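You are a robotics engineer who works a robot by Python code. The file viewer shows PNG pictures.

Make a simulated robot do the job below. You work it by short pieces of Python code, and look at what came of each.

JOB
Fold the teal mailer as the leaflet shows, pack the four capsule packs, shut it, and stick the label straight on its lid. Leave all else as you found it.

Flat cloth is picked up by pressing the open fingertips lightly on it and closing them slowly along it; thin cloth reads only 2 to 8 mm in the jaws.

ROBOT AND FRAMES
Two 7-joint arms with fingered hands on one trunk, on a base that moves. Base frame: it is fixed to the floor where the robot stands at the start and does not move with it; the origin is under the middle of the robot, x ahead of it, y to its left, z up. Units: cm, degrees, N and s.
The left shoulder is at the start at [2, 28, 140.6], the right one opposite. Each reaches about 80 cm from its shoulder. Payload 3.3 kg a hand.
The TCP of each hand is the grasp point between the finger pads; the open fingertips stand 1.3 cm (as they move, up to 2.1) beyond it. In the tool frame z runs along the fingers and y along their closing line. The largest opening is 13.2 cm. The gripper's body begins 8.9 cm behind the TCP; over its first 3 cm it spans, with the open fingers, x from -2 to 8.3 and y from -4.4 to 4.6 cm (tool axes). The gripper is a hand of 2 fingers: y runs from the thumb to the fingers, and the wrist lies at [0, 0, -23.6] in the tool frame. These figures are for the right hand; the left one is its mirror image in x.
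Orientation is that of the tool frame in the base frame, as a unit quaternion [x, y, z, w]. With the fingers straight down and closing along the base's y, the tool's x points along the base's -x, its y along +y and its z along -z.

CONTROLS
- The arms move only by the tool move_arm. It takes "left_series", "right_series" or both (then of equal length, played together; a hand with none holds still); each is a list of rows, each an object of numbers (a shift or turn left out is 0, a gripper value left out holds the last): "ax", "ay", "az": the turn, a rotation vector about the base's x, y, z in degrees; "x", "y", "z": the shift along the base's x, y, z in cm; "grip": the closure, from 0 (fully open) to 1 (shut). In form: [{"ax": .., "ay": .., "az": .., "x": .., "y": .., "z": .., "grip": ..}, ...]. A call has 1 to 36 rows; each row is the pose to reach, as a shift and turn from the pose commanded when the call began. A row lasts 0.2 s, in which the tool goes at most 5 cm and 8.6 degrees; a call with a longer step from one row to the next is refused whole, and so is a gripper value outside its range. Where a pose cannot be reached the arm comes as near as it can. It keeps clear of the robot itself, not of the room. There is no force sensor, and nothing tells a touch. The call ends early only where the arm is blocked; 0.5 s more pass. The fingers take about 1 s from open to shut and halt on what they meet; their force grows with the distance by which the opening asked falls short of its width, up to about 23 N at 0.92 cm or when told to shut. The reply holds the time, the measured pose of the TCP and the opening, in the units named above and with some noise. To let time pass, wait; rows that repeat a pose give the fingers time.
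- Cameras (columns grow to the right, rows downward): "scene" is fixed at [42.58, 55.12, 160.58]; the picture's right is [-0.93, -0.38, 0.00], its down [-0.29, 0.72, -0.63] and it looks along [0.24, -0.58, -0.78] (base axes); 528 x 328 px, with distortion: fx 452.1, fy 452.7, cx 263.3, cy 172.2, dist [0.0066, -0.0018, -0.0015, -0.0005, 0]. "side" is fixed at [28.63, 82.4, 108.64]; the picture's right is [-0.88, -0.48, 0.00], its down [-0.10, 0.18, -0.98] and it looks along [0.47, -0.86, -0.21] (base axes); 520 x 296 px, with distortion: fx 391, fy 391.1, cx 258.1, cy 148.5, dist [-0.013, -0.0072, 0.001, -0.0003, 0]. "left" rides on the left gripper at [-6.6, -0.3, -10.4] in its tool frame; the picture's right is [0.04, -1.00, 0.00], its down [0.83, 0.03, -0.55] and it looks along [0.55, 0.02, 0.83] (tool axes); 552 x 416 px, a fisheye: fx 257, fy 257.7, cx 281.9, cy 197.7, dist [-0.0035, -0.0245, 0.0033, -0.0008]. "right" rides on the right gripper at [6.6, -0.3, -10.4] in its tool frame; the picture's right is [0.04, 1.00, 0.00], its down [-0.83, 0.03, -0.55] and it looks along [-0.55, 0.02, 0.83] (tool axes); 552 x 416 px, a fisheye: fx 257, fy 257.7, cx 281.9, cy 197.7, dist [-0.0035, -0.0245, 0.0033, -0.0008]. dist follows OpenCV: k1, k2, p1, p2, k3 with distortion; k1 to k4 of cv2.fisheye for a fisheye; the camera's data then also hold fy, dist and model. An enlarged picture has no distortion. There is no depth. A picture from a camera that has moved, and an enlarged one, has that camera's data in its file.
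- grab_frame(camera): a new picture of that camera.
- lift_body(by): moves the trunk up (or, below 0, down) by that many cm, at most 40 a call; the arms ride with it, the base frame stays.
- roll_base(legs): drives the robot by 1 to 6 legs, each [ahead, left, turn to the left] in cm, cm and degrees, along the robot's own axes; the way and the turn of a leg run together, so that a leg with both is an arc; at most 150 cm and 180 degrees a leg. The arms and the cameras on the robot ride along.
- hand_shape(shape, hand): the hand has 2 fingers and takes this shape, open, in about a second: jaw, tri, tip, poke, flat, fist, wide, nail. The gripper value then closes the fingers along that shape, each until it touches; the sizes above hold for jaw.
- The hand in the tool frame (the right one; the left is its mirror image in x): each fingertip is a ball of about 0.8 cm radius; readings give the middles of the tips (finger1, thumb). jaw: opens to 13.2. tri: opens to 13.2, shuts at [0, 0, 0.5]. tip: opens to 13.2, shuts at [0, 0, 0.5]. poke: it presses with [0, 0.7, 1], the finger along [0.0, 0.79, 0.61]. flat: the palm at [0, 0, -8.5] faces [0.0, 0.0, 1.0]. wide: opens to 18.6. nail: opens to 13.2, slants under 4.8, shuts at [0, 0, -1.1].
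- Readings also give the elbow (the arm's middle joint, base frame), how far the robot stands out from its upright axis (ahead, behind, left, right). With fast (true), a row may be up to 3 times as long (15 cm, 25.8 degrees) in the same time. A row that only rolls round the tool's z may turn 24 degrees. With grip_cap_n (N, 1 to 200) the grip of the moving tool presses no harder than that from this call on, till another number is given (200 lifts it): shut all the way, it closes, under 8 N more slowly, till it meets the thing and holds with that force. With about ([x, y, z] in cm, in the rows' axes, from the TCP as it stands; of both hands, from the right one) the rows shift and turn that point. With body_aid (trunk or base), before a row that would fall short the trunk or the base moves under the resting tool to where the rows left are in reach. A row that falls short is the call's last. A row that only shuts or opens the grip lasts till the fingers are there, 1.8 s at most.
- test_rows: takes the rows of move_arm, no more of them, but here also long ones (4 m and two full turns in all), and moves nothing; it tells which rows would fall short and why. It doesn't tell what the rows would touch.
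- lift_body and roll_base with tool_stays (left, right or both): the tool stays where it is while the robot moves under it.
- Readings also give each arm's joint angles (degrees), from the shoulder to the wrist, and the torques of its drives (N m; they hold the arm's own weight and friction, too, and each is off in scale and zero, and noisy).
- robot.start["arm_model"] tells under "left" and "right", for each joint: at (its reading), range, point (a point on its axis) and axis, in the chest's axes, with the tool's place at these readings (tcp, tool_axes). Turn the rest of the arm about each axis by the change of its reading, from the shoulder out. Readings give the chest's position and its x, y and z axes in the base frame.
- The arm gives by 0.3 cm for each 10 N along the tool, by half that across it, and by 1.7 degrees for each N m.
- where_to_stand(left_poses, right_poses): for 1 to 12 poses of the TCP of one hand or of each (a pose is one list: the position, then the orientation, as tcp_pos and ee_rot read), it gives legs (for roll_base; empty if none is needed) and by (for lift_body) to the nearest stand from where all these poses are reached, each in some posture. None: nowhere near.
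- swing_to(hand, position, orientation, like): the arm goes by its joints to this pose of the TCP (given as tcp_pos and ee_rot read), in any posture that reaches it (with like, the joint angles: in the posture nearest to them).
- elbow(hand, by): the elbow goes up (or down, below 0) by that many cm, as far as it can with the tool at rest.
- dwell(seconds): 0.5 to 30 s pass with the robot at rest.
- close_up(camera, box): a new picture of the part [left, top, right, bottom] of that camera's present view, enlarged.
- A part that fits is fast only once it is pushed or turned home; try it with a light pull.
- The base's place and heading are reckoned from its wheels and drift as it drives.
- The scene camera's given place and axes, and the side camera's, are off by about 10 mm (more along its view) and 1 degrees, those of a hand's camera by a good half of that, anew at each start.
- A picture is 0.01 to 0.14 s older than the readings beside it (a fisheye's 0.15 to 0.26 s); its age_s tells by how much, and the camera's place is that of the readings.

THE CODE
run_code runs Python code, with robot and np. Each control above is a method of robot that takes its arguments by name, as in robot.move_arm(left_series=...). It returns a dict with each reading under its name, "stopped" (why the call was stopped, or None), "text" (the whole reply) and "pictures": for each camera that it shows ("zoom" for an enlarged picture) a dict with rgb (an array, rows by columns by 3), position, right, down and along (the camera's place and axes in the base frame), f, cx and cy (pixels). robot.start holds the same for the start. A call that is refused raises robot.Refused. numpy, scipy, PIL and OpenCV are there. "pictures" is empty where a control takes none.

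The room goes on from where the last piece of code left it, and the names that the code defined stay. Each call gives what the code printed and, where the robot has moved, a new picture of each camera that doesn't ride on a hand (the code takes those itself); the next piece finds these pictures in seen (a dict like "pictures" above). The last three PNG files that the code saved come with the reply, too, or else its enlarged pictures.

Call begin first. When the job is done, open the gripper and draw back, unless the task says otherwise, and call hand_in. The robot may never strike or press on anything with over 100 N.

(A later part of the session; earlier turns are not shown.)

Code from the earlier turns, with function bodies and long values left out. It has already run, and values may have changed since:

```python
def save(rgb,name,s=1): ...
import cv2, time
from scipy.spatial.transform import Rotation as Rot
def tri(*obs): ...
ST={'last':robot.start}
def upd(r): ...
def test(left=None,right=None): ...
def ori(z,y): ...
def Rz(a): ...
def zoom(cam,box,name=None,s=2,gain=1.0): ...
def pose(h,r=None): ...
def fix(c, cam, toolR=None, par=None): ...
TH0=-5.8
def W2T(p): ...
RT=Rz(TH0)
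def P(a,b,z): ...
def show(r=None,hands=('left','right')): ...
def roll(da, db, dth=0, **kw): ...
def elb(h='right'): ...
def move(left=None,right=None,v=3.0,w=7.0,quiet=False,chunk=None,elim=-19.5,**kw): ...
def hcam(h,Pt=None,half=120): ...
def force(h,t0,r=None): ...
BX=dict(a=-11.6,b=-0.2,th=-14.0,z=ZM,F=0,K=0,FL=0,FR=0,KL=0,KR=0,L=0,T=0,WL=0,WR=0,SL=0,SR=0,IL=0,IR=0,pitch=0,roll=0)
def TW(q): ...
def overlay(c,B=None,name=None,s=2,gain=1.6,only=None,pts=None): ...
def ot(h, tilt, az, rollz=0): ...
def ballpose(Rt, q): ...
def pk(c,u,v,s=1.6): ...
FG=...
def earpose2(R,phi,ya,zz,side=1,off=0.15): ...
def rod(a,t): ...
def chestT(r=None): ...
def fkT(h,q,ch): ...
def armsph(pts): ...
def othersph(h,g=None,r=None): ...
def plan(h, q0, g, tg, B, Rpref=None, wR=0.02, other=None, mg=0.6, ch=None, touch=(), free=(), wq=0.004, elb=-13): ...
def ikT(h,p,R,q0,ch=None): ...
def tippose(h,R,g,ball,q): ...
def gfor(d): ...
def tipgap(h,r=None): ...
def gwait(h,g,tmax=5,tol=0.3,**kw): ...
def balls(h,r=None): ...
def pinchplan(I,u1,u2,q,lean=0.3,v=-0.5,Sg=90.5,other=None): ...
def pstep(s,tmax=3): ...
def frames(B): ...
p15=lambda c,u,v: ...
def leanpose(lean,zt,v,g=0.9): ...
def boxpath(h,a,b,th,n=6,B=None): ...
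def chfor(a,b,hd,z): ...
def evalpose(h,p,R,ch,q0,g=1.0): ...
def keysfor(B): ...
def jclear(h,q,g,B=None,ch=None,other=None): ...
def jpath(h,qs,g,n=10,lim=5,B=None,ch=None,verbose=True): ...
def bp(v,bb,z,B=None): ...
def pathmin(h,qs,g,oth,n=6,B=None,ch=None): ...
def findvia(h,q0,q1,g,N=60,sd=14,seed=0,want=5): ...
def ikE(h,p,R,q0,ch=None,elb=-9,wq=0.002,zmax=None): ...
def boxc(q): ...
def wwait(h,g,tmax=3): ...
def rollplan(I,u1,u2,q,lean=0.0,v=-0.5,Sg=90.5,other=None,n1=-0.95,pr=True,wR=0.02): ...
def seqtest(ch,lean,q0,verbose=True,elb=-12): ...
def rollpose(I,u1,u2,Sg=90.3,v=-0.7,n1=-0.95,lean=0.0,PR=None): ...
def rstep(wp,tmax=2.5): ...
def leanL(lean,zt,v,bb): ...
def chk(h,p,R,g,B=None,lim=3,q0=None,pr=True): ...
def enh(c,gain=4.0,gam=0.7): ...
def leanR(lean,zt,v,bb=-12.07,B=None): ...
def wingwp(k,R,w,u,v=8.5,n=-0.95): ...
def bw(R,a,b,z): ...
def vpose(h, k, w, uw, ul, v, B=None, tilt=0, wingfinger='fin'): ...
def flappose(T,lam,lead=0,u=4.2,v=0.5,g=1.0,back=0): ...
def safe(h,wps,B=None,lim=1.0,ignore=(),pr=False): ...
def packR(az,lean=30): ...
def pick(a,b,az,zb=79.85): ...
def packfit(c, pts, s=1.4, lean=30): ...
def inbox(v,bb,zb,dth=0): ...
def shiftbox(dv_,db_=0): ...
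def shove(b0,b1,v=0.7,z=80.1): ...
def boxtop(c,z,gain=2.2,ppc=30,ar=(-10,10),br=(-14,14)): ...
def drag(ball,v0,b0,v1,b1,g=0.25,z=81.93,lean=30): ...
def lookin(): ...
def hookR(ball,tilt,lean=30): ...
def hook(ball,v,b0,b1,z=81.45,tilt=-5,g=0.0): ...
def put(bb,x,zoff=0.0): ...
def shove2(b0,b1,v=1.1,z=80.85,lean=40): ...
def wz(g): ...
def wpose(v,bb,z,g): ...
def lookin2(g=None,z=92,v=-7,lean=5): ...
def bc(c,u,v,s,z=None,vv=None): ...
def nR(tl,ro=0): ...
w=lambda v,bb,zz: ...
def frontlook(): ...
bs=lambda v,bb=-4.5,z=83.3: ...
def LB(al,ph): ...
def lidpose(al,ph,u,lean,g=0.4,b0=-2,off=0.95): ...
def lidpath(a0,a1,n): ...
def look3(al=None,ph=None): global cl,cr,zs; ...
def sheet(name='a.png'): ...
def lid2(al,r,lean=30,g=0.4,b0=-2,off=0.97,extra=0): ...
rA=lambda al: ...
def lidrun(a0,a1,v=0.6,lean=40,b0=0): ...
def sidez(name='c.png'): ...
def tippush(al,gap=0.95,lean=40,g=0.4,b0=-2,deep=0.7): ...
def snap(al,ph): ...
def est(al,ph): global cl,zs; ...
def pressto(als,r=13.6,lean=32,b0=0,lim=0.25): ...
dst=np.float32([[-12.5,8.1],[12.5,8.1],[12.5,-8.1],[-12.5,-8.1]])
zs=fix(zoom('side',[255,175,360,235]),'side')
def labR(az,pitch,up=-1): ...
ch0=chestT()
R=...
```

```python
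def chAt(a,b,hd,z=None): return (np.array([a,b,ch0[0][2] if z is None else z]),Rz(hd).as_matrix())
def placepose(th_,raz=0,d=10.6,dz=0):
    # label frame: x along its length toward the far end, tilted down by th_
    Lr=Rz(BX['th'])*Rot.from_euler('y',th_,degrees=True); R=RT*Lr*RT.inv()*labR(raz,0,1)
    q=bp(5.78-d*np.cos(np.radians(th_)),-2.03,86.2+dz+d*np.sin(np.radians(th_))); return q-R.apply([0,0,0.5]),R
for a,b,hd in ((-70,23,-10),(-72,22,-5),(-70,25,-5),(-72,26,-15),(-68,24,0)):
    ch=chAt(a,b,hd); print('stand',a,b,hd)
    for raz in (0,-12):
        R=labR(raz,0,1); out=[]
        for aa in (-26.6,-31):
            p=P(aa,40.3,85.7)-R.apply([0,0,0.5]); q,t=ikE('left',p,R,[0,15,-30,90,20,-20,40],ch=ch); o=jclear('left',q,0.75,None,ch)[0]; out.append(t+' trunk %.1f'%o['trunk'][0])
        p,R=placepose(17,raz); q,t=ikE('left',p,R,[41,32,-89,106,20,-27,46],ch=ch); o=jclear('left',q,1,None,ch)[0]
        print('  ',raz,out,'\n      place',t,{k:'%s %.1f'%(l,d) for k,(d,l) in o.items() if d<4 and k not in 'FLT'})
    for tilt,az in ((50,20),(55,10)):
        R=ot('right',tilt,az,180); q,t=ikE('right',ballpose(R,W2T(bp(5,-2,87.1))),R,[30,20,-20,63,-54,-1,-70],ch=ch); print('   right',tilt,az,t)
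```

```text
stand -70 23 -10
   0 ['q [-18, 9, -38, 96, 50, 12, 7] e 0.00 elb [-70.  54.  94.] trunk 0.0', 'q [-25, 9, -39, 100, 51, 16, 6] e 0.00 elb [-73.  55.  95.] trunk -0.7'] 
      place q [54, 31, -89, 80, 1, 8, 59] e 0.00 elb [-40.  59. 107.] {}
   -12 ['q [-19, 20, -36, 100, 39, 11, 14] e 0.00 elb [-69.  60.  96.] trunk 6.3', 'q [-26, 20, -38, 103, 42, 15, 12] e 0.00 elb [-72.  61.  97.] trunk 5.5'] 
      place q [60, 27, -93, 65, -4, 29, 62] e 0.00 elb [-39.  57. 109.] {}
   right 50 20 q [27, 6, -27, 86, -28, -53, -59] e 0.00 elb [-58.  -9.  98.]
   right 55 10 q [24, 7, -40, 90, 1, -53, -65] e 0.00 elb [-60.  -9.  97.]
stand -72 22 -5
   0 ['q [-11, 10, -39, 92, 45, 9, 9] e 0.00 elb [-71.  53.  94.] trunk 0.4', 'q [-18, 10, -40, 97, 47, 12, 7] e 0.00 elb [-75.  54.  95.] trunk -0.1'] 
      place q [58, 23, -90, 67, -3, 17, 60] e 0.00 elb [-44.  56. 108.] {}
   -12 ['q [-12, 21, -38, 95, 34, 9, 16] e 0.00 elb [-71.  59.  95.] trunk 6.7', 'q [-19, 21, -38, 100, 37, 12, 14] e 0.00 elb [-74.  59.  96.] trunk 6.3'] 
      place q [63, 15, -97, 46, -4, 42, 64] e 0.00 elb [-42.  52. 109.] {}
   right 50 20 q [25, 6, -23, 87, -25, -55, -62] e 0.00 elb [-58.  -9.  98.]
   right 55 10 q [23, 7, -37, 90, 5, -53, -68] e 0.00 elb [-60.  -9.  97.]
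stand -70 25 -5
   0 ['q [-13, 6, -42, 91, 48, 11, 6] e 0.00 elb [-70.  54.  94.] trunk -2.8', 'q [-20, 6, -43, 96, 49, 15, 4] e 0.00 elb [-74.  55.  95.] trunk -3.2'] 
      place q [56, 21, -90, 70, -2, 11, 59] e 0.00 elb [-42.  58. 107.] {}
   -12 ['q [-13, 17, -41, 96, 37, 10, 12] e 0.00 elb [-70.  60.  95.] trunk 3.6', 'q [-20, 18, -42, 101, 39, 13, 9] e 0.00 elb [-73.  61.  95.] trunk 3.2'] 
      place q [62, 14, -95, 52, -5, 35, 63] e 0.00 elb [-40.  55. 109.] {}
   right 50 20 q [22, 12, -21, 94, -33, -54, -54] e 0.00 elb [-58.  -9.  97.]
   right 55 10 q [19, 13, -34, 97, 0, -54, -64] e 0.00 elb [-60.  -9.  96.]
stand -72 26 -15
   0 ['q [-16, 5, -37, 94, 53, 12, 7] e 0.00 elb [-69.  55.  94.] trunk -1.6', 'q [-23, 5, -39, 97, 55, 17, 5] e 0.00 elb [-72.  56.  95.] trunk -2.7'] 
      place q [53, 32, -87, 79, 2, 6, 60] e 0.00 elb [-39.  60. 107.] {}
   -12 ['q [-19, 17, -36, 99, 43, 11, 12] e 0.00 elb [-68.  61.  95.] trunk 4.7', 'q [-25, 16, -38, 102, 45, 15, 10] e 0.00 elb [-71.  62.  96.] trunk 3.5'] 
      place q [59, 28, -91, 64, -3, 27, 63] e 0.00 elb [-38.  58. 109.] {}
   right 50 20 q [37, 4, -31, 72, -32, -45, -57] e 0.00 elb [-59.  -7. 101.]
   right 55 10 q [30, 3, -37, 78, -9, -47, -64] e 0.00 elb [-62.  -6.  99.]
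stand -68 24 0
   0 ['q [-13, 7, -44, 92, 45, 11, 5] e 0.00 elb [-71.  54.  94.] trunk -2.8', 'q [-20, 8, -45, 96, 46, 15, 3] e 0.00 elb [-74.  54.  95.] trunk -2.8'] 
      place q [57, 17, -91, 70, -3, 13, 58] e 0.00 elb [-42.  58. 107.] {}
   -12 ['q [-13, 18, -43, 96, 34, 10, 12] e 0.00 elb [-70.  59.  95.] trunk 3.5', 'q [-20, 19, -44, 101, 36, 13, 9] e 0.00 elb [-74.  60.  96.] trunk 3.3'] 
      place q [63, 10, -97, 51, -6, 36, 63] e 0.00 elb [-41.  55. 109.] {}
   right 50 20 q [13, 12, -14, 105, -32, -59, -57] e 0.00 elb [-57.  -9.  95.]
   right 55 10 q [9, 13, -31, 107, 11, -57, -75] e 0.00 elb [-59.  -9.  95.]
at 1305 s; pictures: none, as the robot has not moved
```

```python
for a,b,hd in ((-75,28,-20),(-73,26,-18)):
    ch=chAt(a,b,hd); print('stand',a,b,hd)
    for raz in (-10,-16):
        R=labR(raz,0,1); out=[]
        for aa in (-26.6,-31):
            p=P(aa,40.3,85.7)-R.apply([0,0,0.5]); q,t=ikE('left',p,R,[0,15,-30,90,20,-20,40],ch=ch); o=jclear('left',q,0.75,None,ch)[0]; out.append(t+' trunk %.1f %s'%o['trunk'])
        p,R=placepose(17,raz); q,t=ikE('left',p,R,[41,32,-89,106,20,-27,46],ch=ch); o=jclear('left',q,1,None,ch)[0]
        print('  ',raz,out,'\n      place',t,{k:'%s %.1f'%(l,d) for k,(d,l) in o.items() if d<4 and k not in 'FLT'})
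    for tilt,az in ((50,20),(55,10)):
        R=ot('right',tilt,az,180); q,t=ikE('right',ballpose(R,W2T(bp(5,-2,87.1))),R,[30,20,-20,63,-54,-1,-70],ch=ch); print('   right',tilt,az,t)
wps=[bs(10.5),bs(11.5,-6,91),(P(-24,1,97),ot('right',62,25,225),1.0),(P(-25,4,98),ot('right',58,18,180),1.0)]
safe('right',wps,lim=0.6,ignore=('K','L'))
move(right=wps,v=1.5,w=6,chunk=4,elim=-14)
cr=hcam('right'); overlay(cr,name='a.png',s=1.4,gain=2.0,only=('F','L','PL','PR'))
```

```text
stand -75 28 -20
   -10 ['q [-17, 13, -34, 96, 47, 9, 12] e 0.00 elb [-68.  61.  95.] trunk 3.5 j5', 'q [-23, 12, -36, 100, 49, 13, 9] e 0.00 elb [-71.  61.  95.] trunk 2.0 j5'] 
      place q [58, 30, -88, 63, -2, 25, 64] e 0.00 elb [-39.  58. 109.] {}
   -16 ['q [-18, 19, -34, 98, 42, 9, 15] e 0.00 elb [-67.  63.  95.] trunk 6.7 j5', 'q [-24, 18, -35, 102, 45, 13, 12] e 0.00 elb [-70.  64.  96.] trunk 5.1 j5'] 
      place q [60, 27, -91, 53, -3, 37, 66] e 0.00 elb [-38.  56. 109.] {}
   right 50 20 q [49, -3, -32, 48, -31, -34, -64] e 0.00 elb [-60.  -4. 105.]
   right 55 10 q [40, -4, -36, 58, -13, -37, -65] e 0.00 elb [-63.  -2. 102.]
stand -73 26 -18
   -10 ['q [-20, 15, -34, 99, 46, 10, 12] e 0.00 elb [-68.  60.  95.] trunk 4.4 j5', 'q [-26, 14, -36, 102, 48, 15, 10] e 0.00 elb [-71.  61.  96.] trunk 3.0 j5'] 
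      place q [57, 33, -89, 69, -2, 23, 63] e 0.00 elb [-38.  58. 109.] {}
   -16 ['q [-20, 21, -34, 100, 41, 11, 16] e 0.00 elb [-67.  63.  96.] trunk 7.5 j5', 'q [-27, 20, -35, 103, 44, 15, 13] e 0.00 elb [-70.  64.  97.] trunk 6.1 j5'] 
      place q [60, 30, -92, 60, -4, 35, 65] e 0.00 elb [-37.  56. 109.] {}
   right 50 20 q [41, 0, -33, 63, -31, -41, -60] e 0.00 elb [-60.  -6. 103.]
   right 55 10 q [34, -1, -38, 70, -10, -43, -64] e 0.00 elb [-62.  -4. 100.]
safe? right e 0.00 q [27, 31, -17, 122, -69, -35, -16] {'K': (1.5, 'finT'), 'KR': (2.7, 'cam'), 'L': (1.5, 'fin2'), 'WR': (3.2, 'thu1'), 'SR': (2.2, 'cam'), 'PR': (2.2, 'cam'), 'IR': (2.8, 'cam'), 'table': (2.6, 'thu1')}
right T [-25.16   3.97  97.97] err [-0.16 -0.03 -0.03] rerr 0.3 z [ 0.8   0.26 -0.53] open 0.0 elb [-65. -11. 103.] q [30, 36, -24, 124, -63, -34, -13]
at 1313 s; pictures: scene, side, a.png
```

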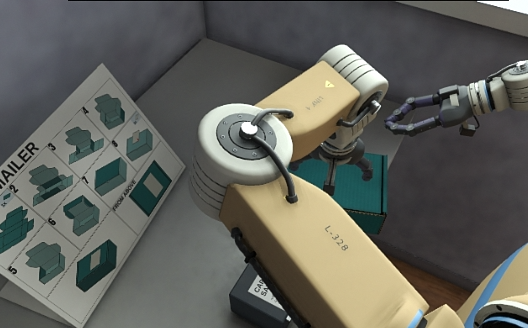

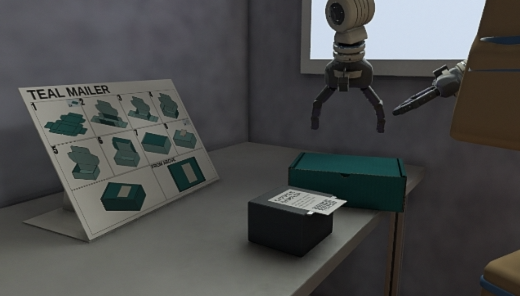

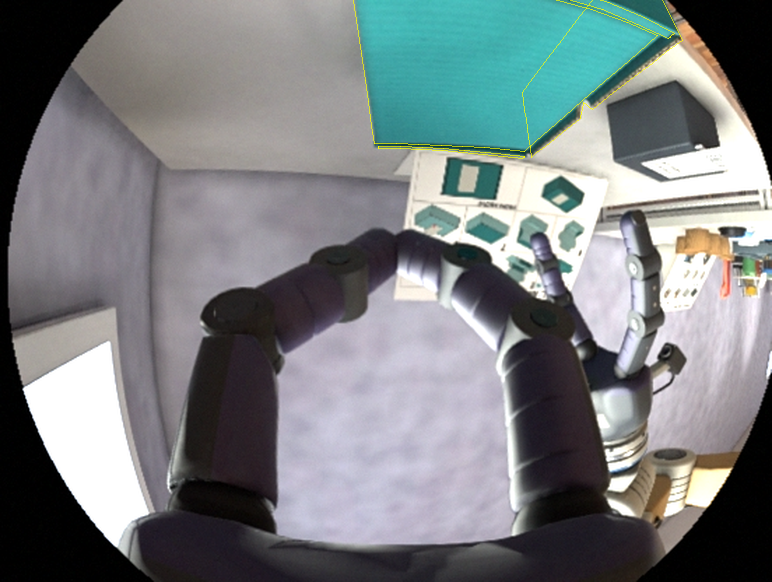

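```python
r=upd(robot.elbow(hand='right',by=-7.0)); print(r['stopped']); show()
def ride(q,a,b,hd):
    ch=chestT(); h0=ST['last']['robot x, y, heading'][2]-TH0; loc=Rz(-h0).apply(np.array(q)-ch[0]); return np.round(np.array([a,b,ch[0][2]])+Rz(hd).apply(loc),1)
for n,q in (('relb',elb()),('lelb',elb('left')),('R',W2T(pose('right')[0])),('L',W2T(pose('left')[0]))): print(n,ride(q,-73,26,-18))
```

```text
None
left T [-19.06  19.75  95.94] err [-0.14  0.23 -0.06] rerr 0.3 z [ 0.1  -0.33 -0.94] open 11.87 elb [-18.  49. 128.] q [102, 11, -100, 95, -66, -4, 41]
right T [-25.14   3.99  97.97] err [-0.14 -0.01 -0.03] rerr 0.2 z [ 0.81  0.26 -0.53] open 0.0 elb [-63.  -6.  99.] q [25, 21, -6, 122, -82, -38, -18]
relb [-70.3 -15.2  99.1]
lelb [-34.9  45.8 127.6]
R [-34.7  -0.1  98. ]
L [-31.1  16.4  95.9]
at 1314 s; pictures: scene, side
```

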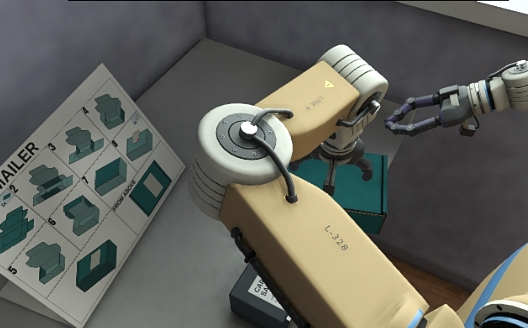

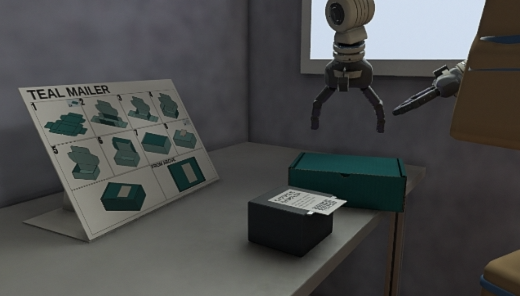

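```python
roll(-14,-9.2,0); roll(0,0,8.5); show()
for R,p in ((packR(-30,25),P(-29,34,98)),(packR(-10,30),P(-25,39,96))):
    chk('left',p,R,0.2)
```

```text
chest [-73.01  26.08 122.75] head -26.599999999999998 None
chest [-72.97  26.23 122.83] head -18.0 None
left T [-30.96  16.81  95.97] err [0. 0. 0.] rerr 0.0 z [ 0.15 -0.31 -0.94] open 11.88 elb [-34.  46. 128.] q [102, 11, -100, 95, -66, -4, 41]
right T [-34.51   0.08  97.94] err [0. 0. 0.] rerr 0.0 z [ 0.76  0.37 -0.53] open 0.0 elb [-71. -15.  99.] q [25, 22, -6, 122, -82, -38, -17]
   [-29.  34.  98.] q [115, 35, -113, 129, -67, -15, 80] e 0.00 elb [-36.  59. 132.] {}
   [-25.  39.  96.] q [116, 34, -123, 128, -67, -25, 98] e 0.00 elb [-36.  59. 132.] {}
at 1317 s; pictures: scene, side
```

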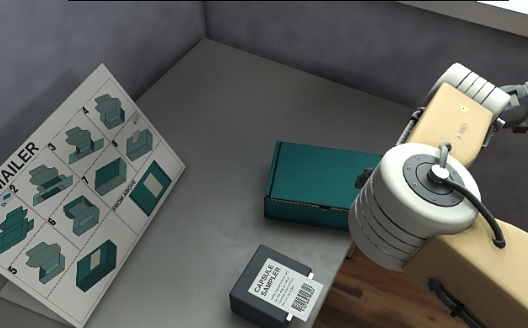

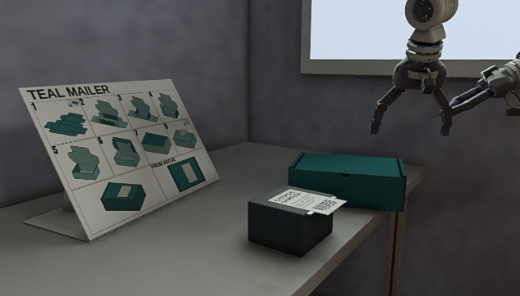

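```python
wps=[(P(-26,28,97),packR(-50,18),0.1),(P(-23,35,95),packR(-40,14),0.1)]
safe('left',wps,lim=1.0); move(left=wps,v=2.0)
l1=hcam('left',P(-21.8,40.3,85.7),115); save(np.clip(l1['rgb']*1.0,0,255),'a.png',1.6)
wps=[(P(-17,36,95),packR(-75,14),0.1)]
safe('left',wps,lim=1.0); move(left=wps,v=2.0)
l2=hcam('left',P(-21.8,40.3,85.7),115); save(np.clip(l2['rgb']*1.0,0,255),'b.png',1.6)
print(W2T(l1['position']),W2T(l2['position']))
```

```text
safe? left e 0.00 q [107, 35, -111, 101, -66, 1, 44] {}
left T [-23.    35.03  95.11] err [-0.    0.03  0.11] rerr 0.5 z [ 0.18 -0.16 -0.97] open 11.88 elb [-35.  59. 127.] q [103, 37, -102, 102, -72, -2, 43]
safe? left e 0.00 q [106, 31, -116, 74, -61, 20, -10] {}
left T [-17.06  35.87  95.09] err [-0.06 -0.13  0.09] rerr 0.3 z [ 0.06 -0.24 -0.97] open 11.88 elb [-34.  58. 127.] q [103, 33, -109, 74, -66, 17, -12]
[-29.6   40.86 104.11] [-19.28  44.55 104.04]
at 1323 s; pictures: scene, side, a.png, b.png
```

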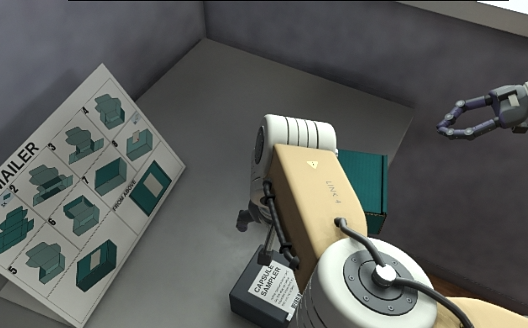

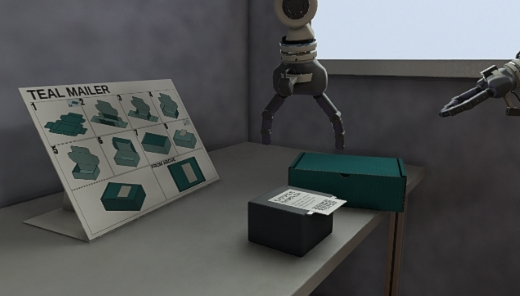

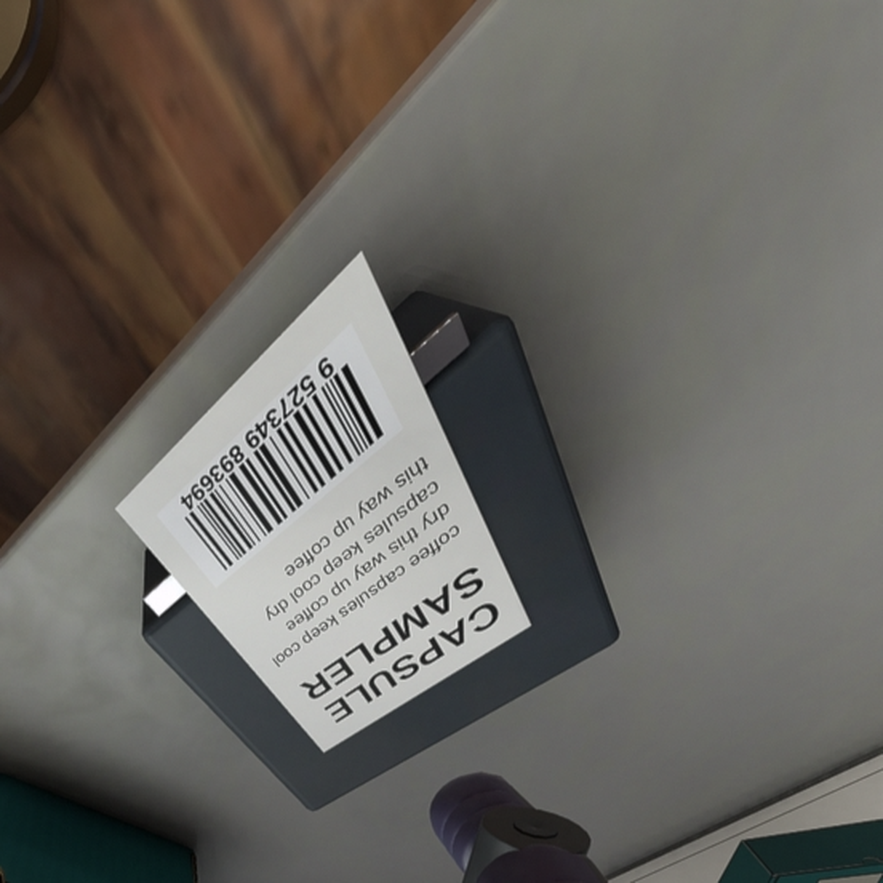

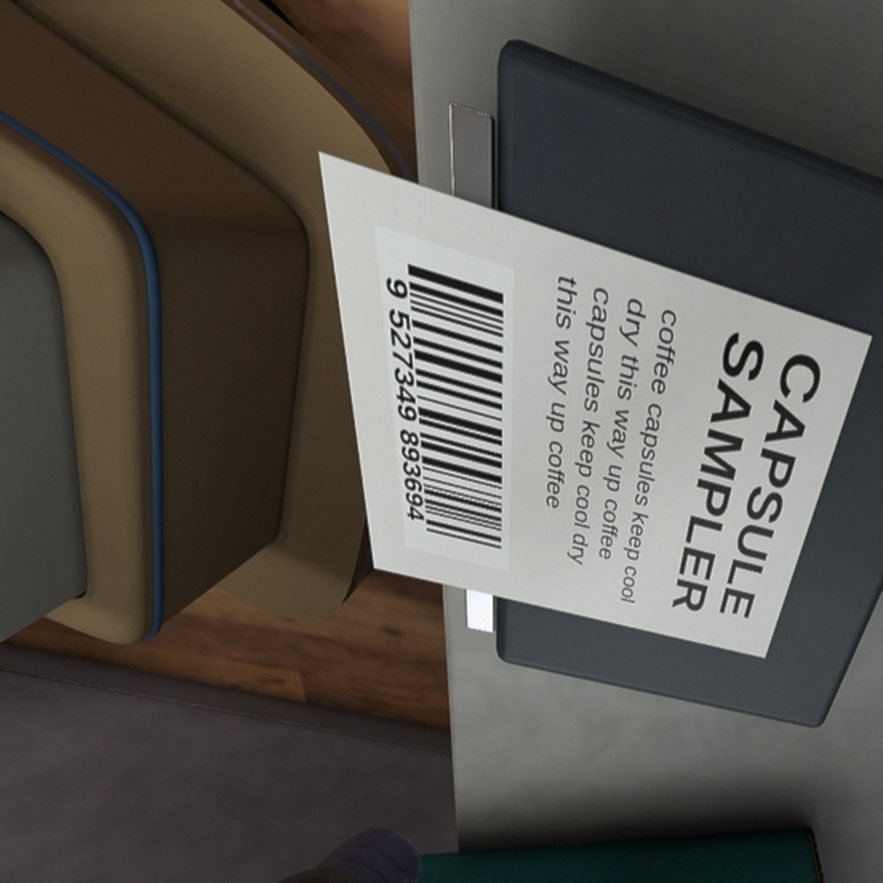

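```python
LC={}
for nm,a_,b_ in (('nl',(361,251),(319,152)),('nr',(116,509),(374,568)),('fl',(531,626),(872,337)),('fr',(324,752),(765,658)),('lip l',(457,313),(450,102)),('lip r',(144,598),(467,629))):
    X,e=tri(pk(l1,*a_,1.6),pk(l2,*b_,1.6)); LC[nm]=W2T(X); print(nm,np.round(W2T(X),2),e)
ax=(LC['fl']+LC['fr']-LC['nl']-LC['nr'])/2; wd=(LC['nl']+LC['fl']-LC['nr']-LC['fr'])/2
print('len',np.linalg.norm(ax),'wid',np.linalg.norm(wd),'az',np.degrees(np.arctan2(ax[1],ax[0])),np.degrees(np.arctan2(-wd[0],wd[1])),'pitch',np.degrees(np.arcsin(ax[2]/np.linalg.norm(ax))))
zs=fix(zoom('side',[255,175,360,235]),'side')
for nm,uv in (('nl',(720,392)),('nr',(905,256)),('fl',(125,248)),('fr',(342,138))): print(nm,np.round(W2T(tri(pk(zs,*uv,2.0),pk(l1,*{'nl':(361,251),'nr':(116,509),'fl':(531,626),'fr':(324,752)}[nm],1.6))[0]),2))
```

```text
nl [-26.3   43.81  85.82] [0.05, 0.05]
nr [-26.25  36.35  85.92] [0.04, 0.04]
fl [-15.03  43.86  85.79] [0.05, 0.05]
fr [-14.99  36.35  85.77] [0.03, 0.03]
lip l [-23.91  45.    85.7 ] [0.05, 0.05]
lip r [-23.87  35.18  85.78] [0.0, 0.0]
len 11.268828182611406 wid 7.484018681678001 az 0.13124472191035375 0.3428619903300671 pitch -0.47047021770299263
nl [-26.24  43.8   85.59]
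nr [-26.22  36.24  85.67]
fl [-14.88  43.84  85.7 ]
fr [-14.91  36.32  85.74]
at 1323 s; pictures: 1735_zoom.png
```

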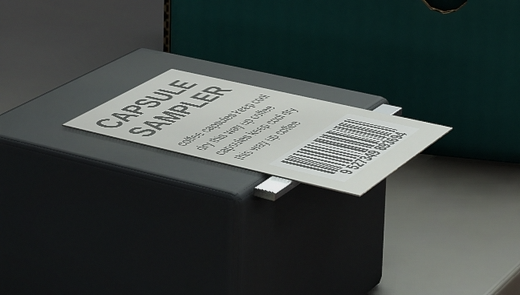

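```python
RAZ=-10
Rp=labR(RAZ,0,1)
wps=[(P(-18,32,100),packR(-70,35),0.7),(P(-19,28,100),Rot.from_rotvec(RT.apply([0,0,0]))*packR(-65,55)*Rz(45),0.7),(P(-21,29,99),labR(-60,20,1),0.7),(P(-26,36,97),labR(-35,10,1),0.7),(P(-30,41,94),Rp,0.7)]
print([round(np.degrees((wps[i+1][1]*wps[i][1].inv()).magnitude())) for i in range(4)])
q=safe('left',wps,lim=1.0,pr=False)
test(left=wps)
```

```text
[46, 138, 27, 27]
safe? left e 0.00 q [-16, 28, -54, 122, 67, -2, 1] {}
every row is in reach
left fingertips at the last pose, as now bent (base frame): [[43.6, 23.7, 100.7], [43.5, 23.7, 87.2]]
at 1323 s; pictures: scene, side
```

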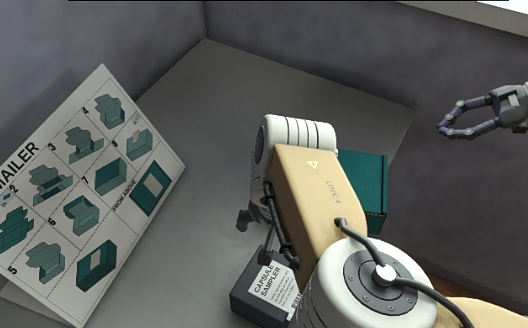

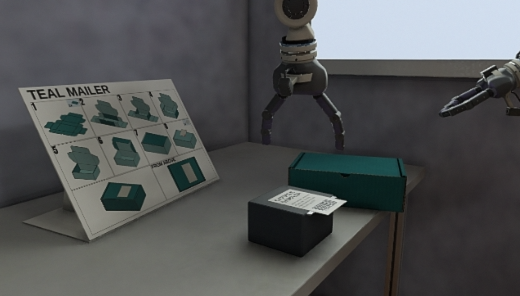

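```python
wps[1]=(P(-19,28,100),packR(-65,55)*Rz(-45),0.7)
print([round(np.degrees((wps[i+1][1]*wps[i][1].inv()).magnitude())) for i in range(4)])
q=safe('left',wps,lim=1.0)
for w_ in wps: move(left=[w_],v=2.0,w=6)
```

```text
[52, 50, 27, 27]
safe? left e 0.00 q [-16, 28, -54, 122, 67, -2, 1] {}
left T [-17.96  31.96  99.99] err [ 0.04 -0.04 -0.01] rerr 0.2 z [ 0.19 -0.54 -0.82] open 6.24 elb [-37.  65. 126.] q [101, 49, -100, 96, -52, 8, 0]
left T [-19.18  27.84  99.99] err [-0.18 -0.16 -0.01] rerr 0.2 z [ 0.34 -0.74 -0.57] open 3.97 elb [-39.  69. 120.] q [81, 57, -89, 109, -29, -8, 41]
left T [-21.22  29.02  99.1 ] err [-0.22  0.02  0.1 ] rerr 0.1 z [ 0.47 -0.81 -0.34] open 3.97 elb [-42.  72. 115.] q [61, 65, -87, 117, 0, -14, 71]
left T [-26.21  36.09  97.03] err [-0.21  0.09  0.03] rerr 0.3 z [ 0.81 -0.56 -0.18] open 3.97 elb [-48.  72. 108.] q [29, 60, -92, 132, 61, -27, 28]
left T [-30.12  41.08  93.99] err [-0.12  0.08 -0.01] rerr 0.1 z [ 0.98 -0.18 -0.  ] open 3.97 elb [-59.  66.  97.] q [-4, 34, -73, 122, 84, -5, 3]
at 1332 s; pictures: scene, side
```

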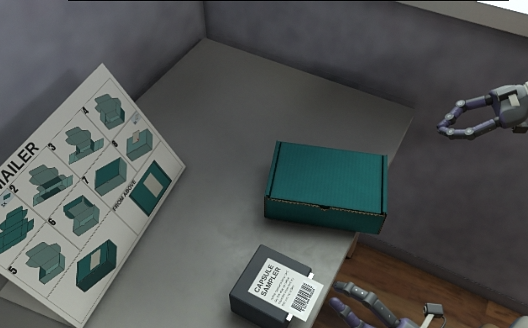

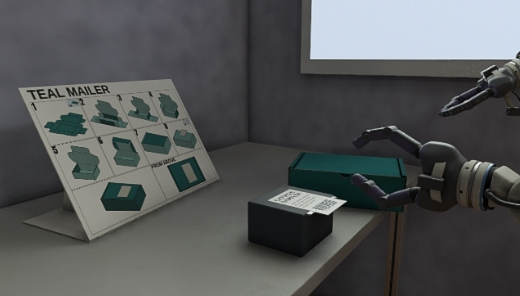

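```python
zt=RT.inv().apply(Rp.apply([0,0,1]))
def pickp(back,z=85.72,g=0.75): return (P(*(np.array([-25.3,40.08,z])-back*zt))-Rp.apply([0,0,0.48]),Rp,g)
wps=[pickp(4.5,89.5),pickp(3.5)]
safe('left',wps,lim=-1.5); move(left=wps,v=1.2)
print(balls('left'))
cl=hcam('left'); overlay(cl,name='b.png',s=1.6,gain=1.5,only=('L',),pts=[LC[k] for k in ('nl','nr','fl','fr')])
zs=fix(zoom('side',[280,160,400,240]),'side'); overlay(zs,name='a.png',s=1.8,gain=1.8,only=(),pts=list(balls('left'))+[LC['nl'],LC['nr']])
```

```text
safe? left e 0.00 q [-13, 23, -52, 98, 64, 6, 18] {'label': (1.0, 'thuT')}
left T [-29.26  40.76  85.83] err [-0.04 -0.01  0.11] rerr 0.1 z [ 0.98 -0.18 -0.  ] open 3.3 elb [-63.  63.  95.] q [-11, 25, -58, 98, 70, 4, 19]
[[-28.8   40.66  88.22]
 [-28.8   40.64  83.31]]
at 1335 s; pictures: scene, side, b.png, a.png
```

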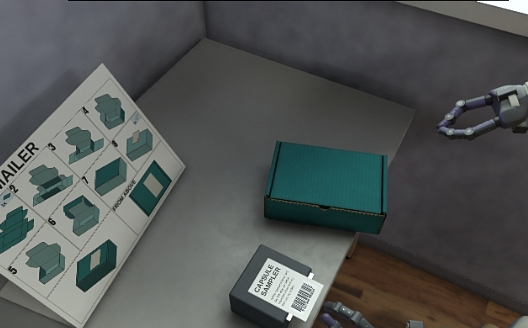

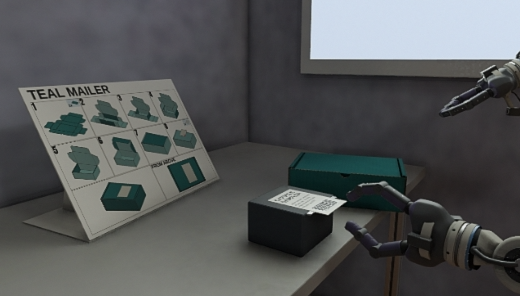

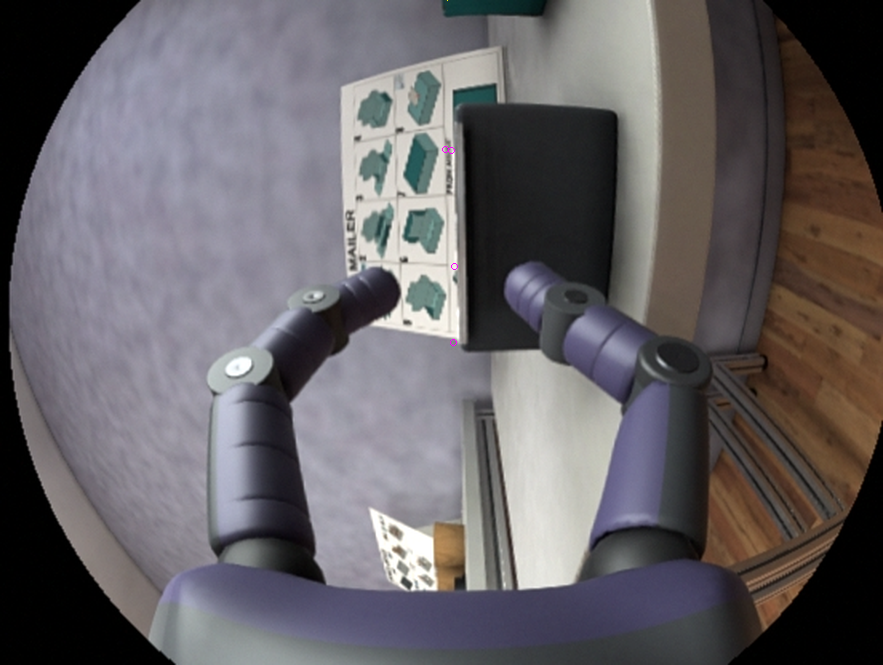

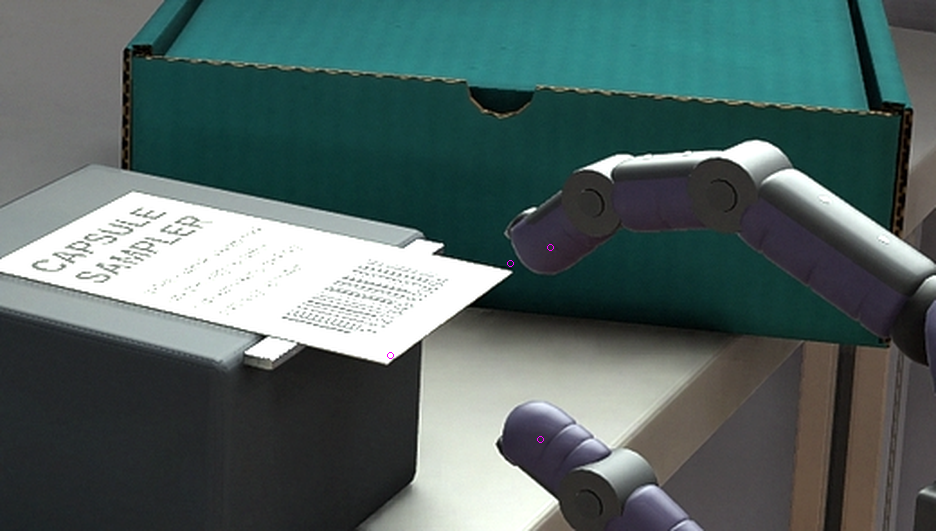

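```python
move(left=[pickp(1.5,85.65,0.8),pickp(0.05,85.65,0.8)],v=0.6,quiet=True); print(balls('left'))
zs=fix(zoom('side',[280,160,400,240]),'side'); overlay(zs,name='a.png',s=1.8,gain=1.6,only=())
move(left=[pickp(0.05,85.65,0.9)],quiet=True,grip_cap_n=10); upd(robot.dwell(seconds=0.5)); print(balls('left'))
cl=hcam('left',P(-25.3,40.08,85.65),70); save(np.clip(cl['rgb']*1.5,0,255),'b.png',1.3)
```

```text
[[-25.42  40.09  87.61]
 [-25.46  40.1   83.33]]
[[-25.36  40.12  87.2 ]
 [-25.28  40.14  84.17]]
at 1339 s; pictures: scene, side, a.png, b.png
```

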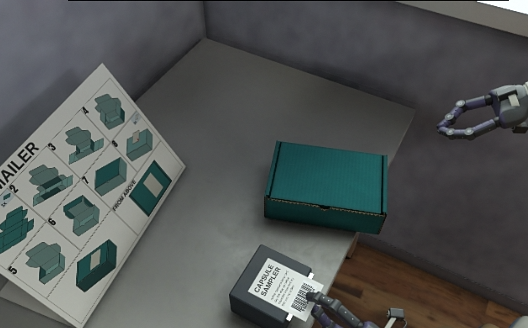

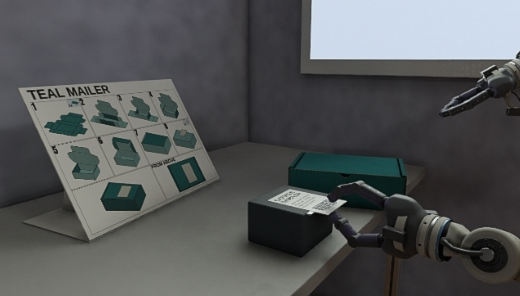

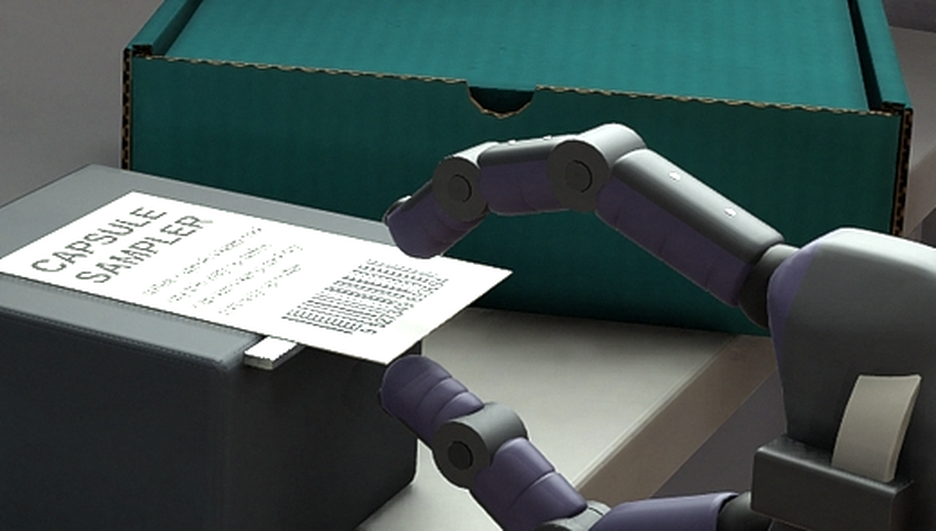

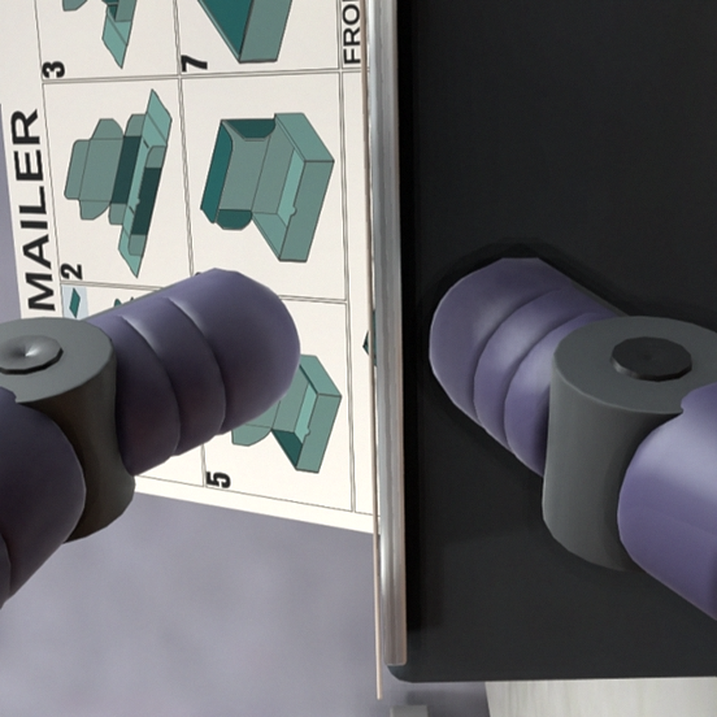

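```python
move(left=[pickp(0.05,85.62,1.0)],quiet=True,grip_cap_n=10); upd(robot.dwell(seconds=1.0)); print(balls('left'),ST['last']['left_fingertips'])
t0=np.array(ST['last']['left_joint torques'])
cl=hcam('left'); save(np.clip(cl['rgb']*1.5,0,255),'b.png',1.3)
move(left=[pickp(0.05,86.2,1.0)],v=0.2,quiet=True); print(force('left',t0),balls('left'))
zs=fix(zoom('side',[255,160,385,240]),'side'); overlay(zs,name='a.png',s=1.8,gain=1.4,only=())
cl=hcam('left'); save(np.clip(cl['rgb']*1.5,0,255),'c.png',1.3)
```

```text
[[-25.38  40.19  86.25]
 [-25.39  40.15  85.09]] [[0.03, 0.61, 0.4], [-0.01, -0.55, 0.4]]
[-1.07  0.31 -0.05] [[-25.39  40.17  86.91]
 [-25.4   40.13  85.75]]
at 1343 s; pictures: scene, side, b.png, a.png, c.png
```

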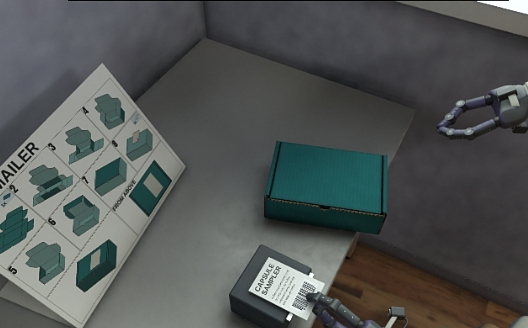

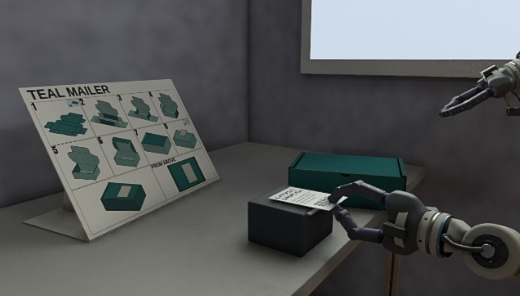

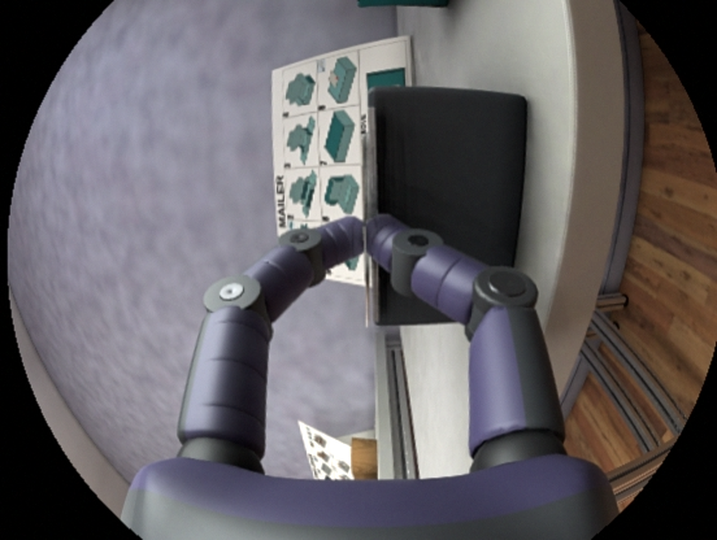

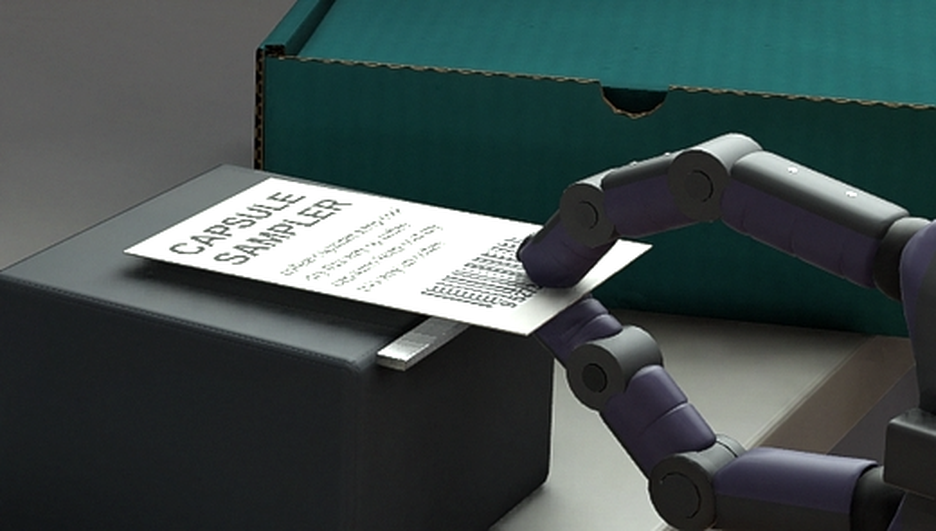

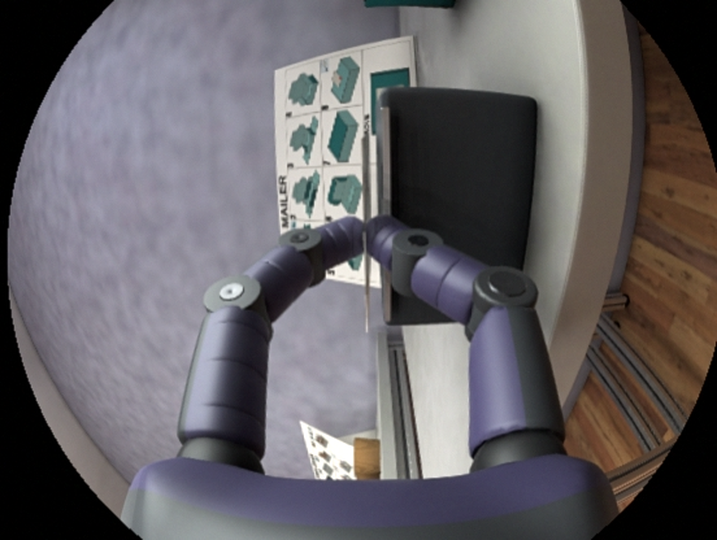

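```python
move(left=[pickp(0.05,88,1.0),pickp(0.05,91.5,1.0)],v=0.8,quiet=True)
zs=fix(zoom('side',[250,110,400,220]),'side'); overlay(zs,name='a.png',s=1.6,gain=1.3,only=())
pp0,Rpl=placepose(10,RAZ,10.5,dz=4.5)
wps=[(P(-23,34,93.5),labR(-40,3,1),None),(pp0+[0,0,0.5],Rpl,None)]
safe('left',wps,lim=1.0,ignore=('label',))
move(left=wps,v=1.0,w=3)
zs=fix(zoom('side',[270,100,420,215]),'side'); overlay(zs,name='b.png',s=1.8,gain=1.6,only=('F','L'))
```

```text
safe? left e 0.00 q [48, 33, -67, 72, -14, 24, 51] {'F': (3.1, 'thu1'), 'label': (1.8, 'thu1')}
left T [-20.25  17.05  93.15] err [-0.11 -0.01  0.04] rerr 0.3 z [ 0.14 -0.98 -0.17] open 0.0 elb [-40.  60. 106.] q [47, 34, -66, 74, -15, 24, 50]
at 1352 s; pictures: scene, side, a.png, b.png
```

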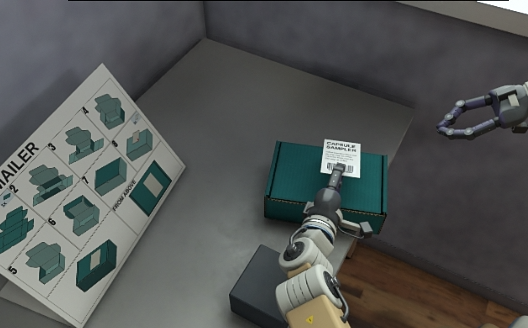

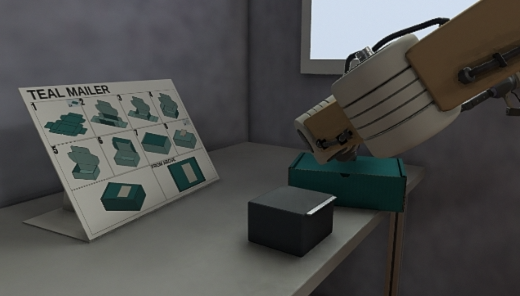

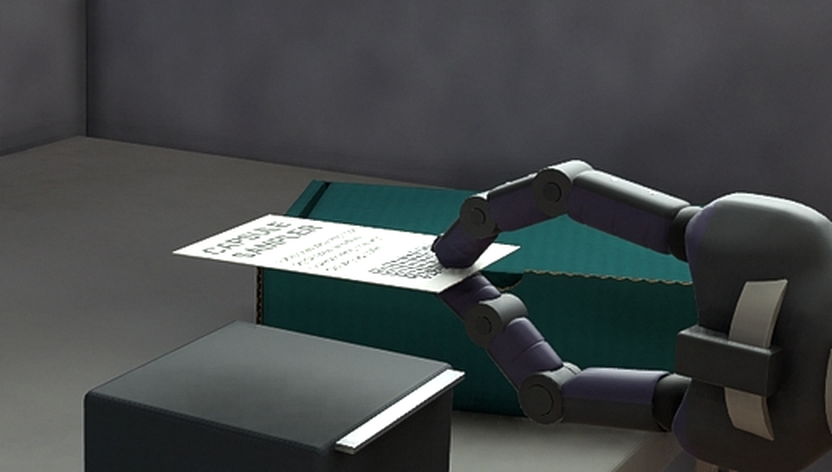

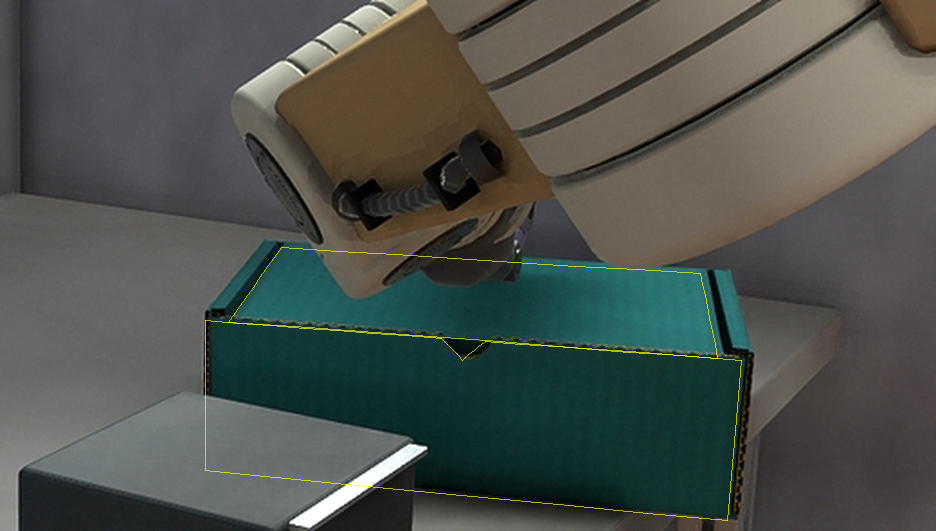

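```python
wps=[(P(-28,2,98),ot('right',52,20,180),1.0),(P(-23,4,97),ot('right',42,22,180),1.0)]
safe('right',wps,lim=1.0)
move(right=wps,v=1.2,w=4,chunk=3,elim=-16.5)
cr=hcam('right'); overlay(cr,name='a.png',s=1.7,gain=1.3,only=('F','L','PL','PR'))
zc=fix(zoom('scene',[255,130,400,235]),'scene'); overlay(zc,name='b.png',s=2.0,gain=1.3,only=('F','L','PL','PR'))
cl=hcam('left'); overlay(cl,name='c.png',s=1.6,gain=1.5,only=('F','L','PL','PR'))
```

```text
safe? right e 0.03 q [53, 5, -23, 79, -80, -54, -20] {}
right T [-23.03   4.02  96.83] err [-0.03  0.02 -0.17] rerr 0.2 z [ 0.62  0.25 -0.75] open 0.0 elb [-58. -14. 110.] q [60, 14, -41, 83, -74, -42, -7]
at 1357 s; pictures: scene, side, a.png, b.png, c.png
```

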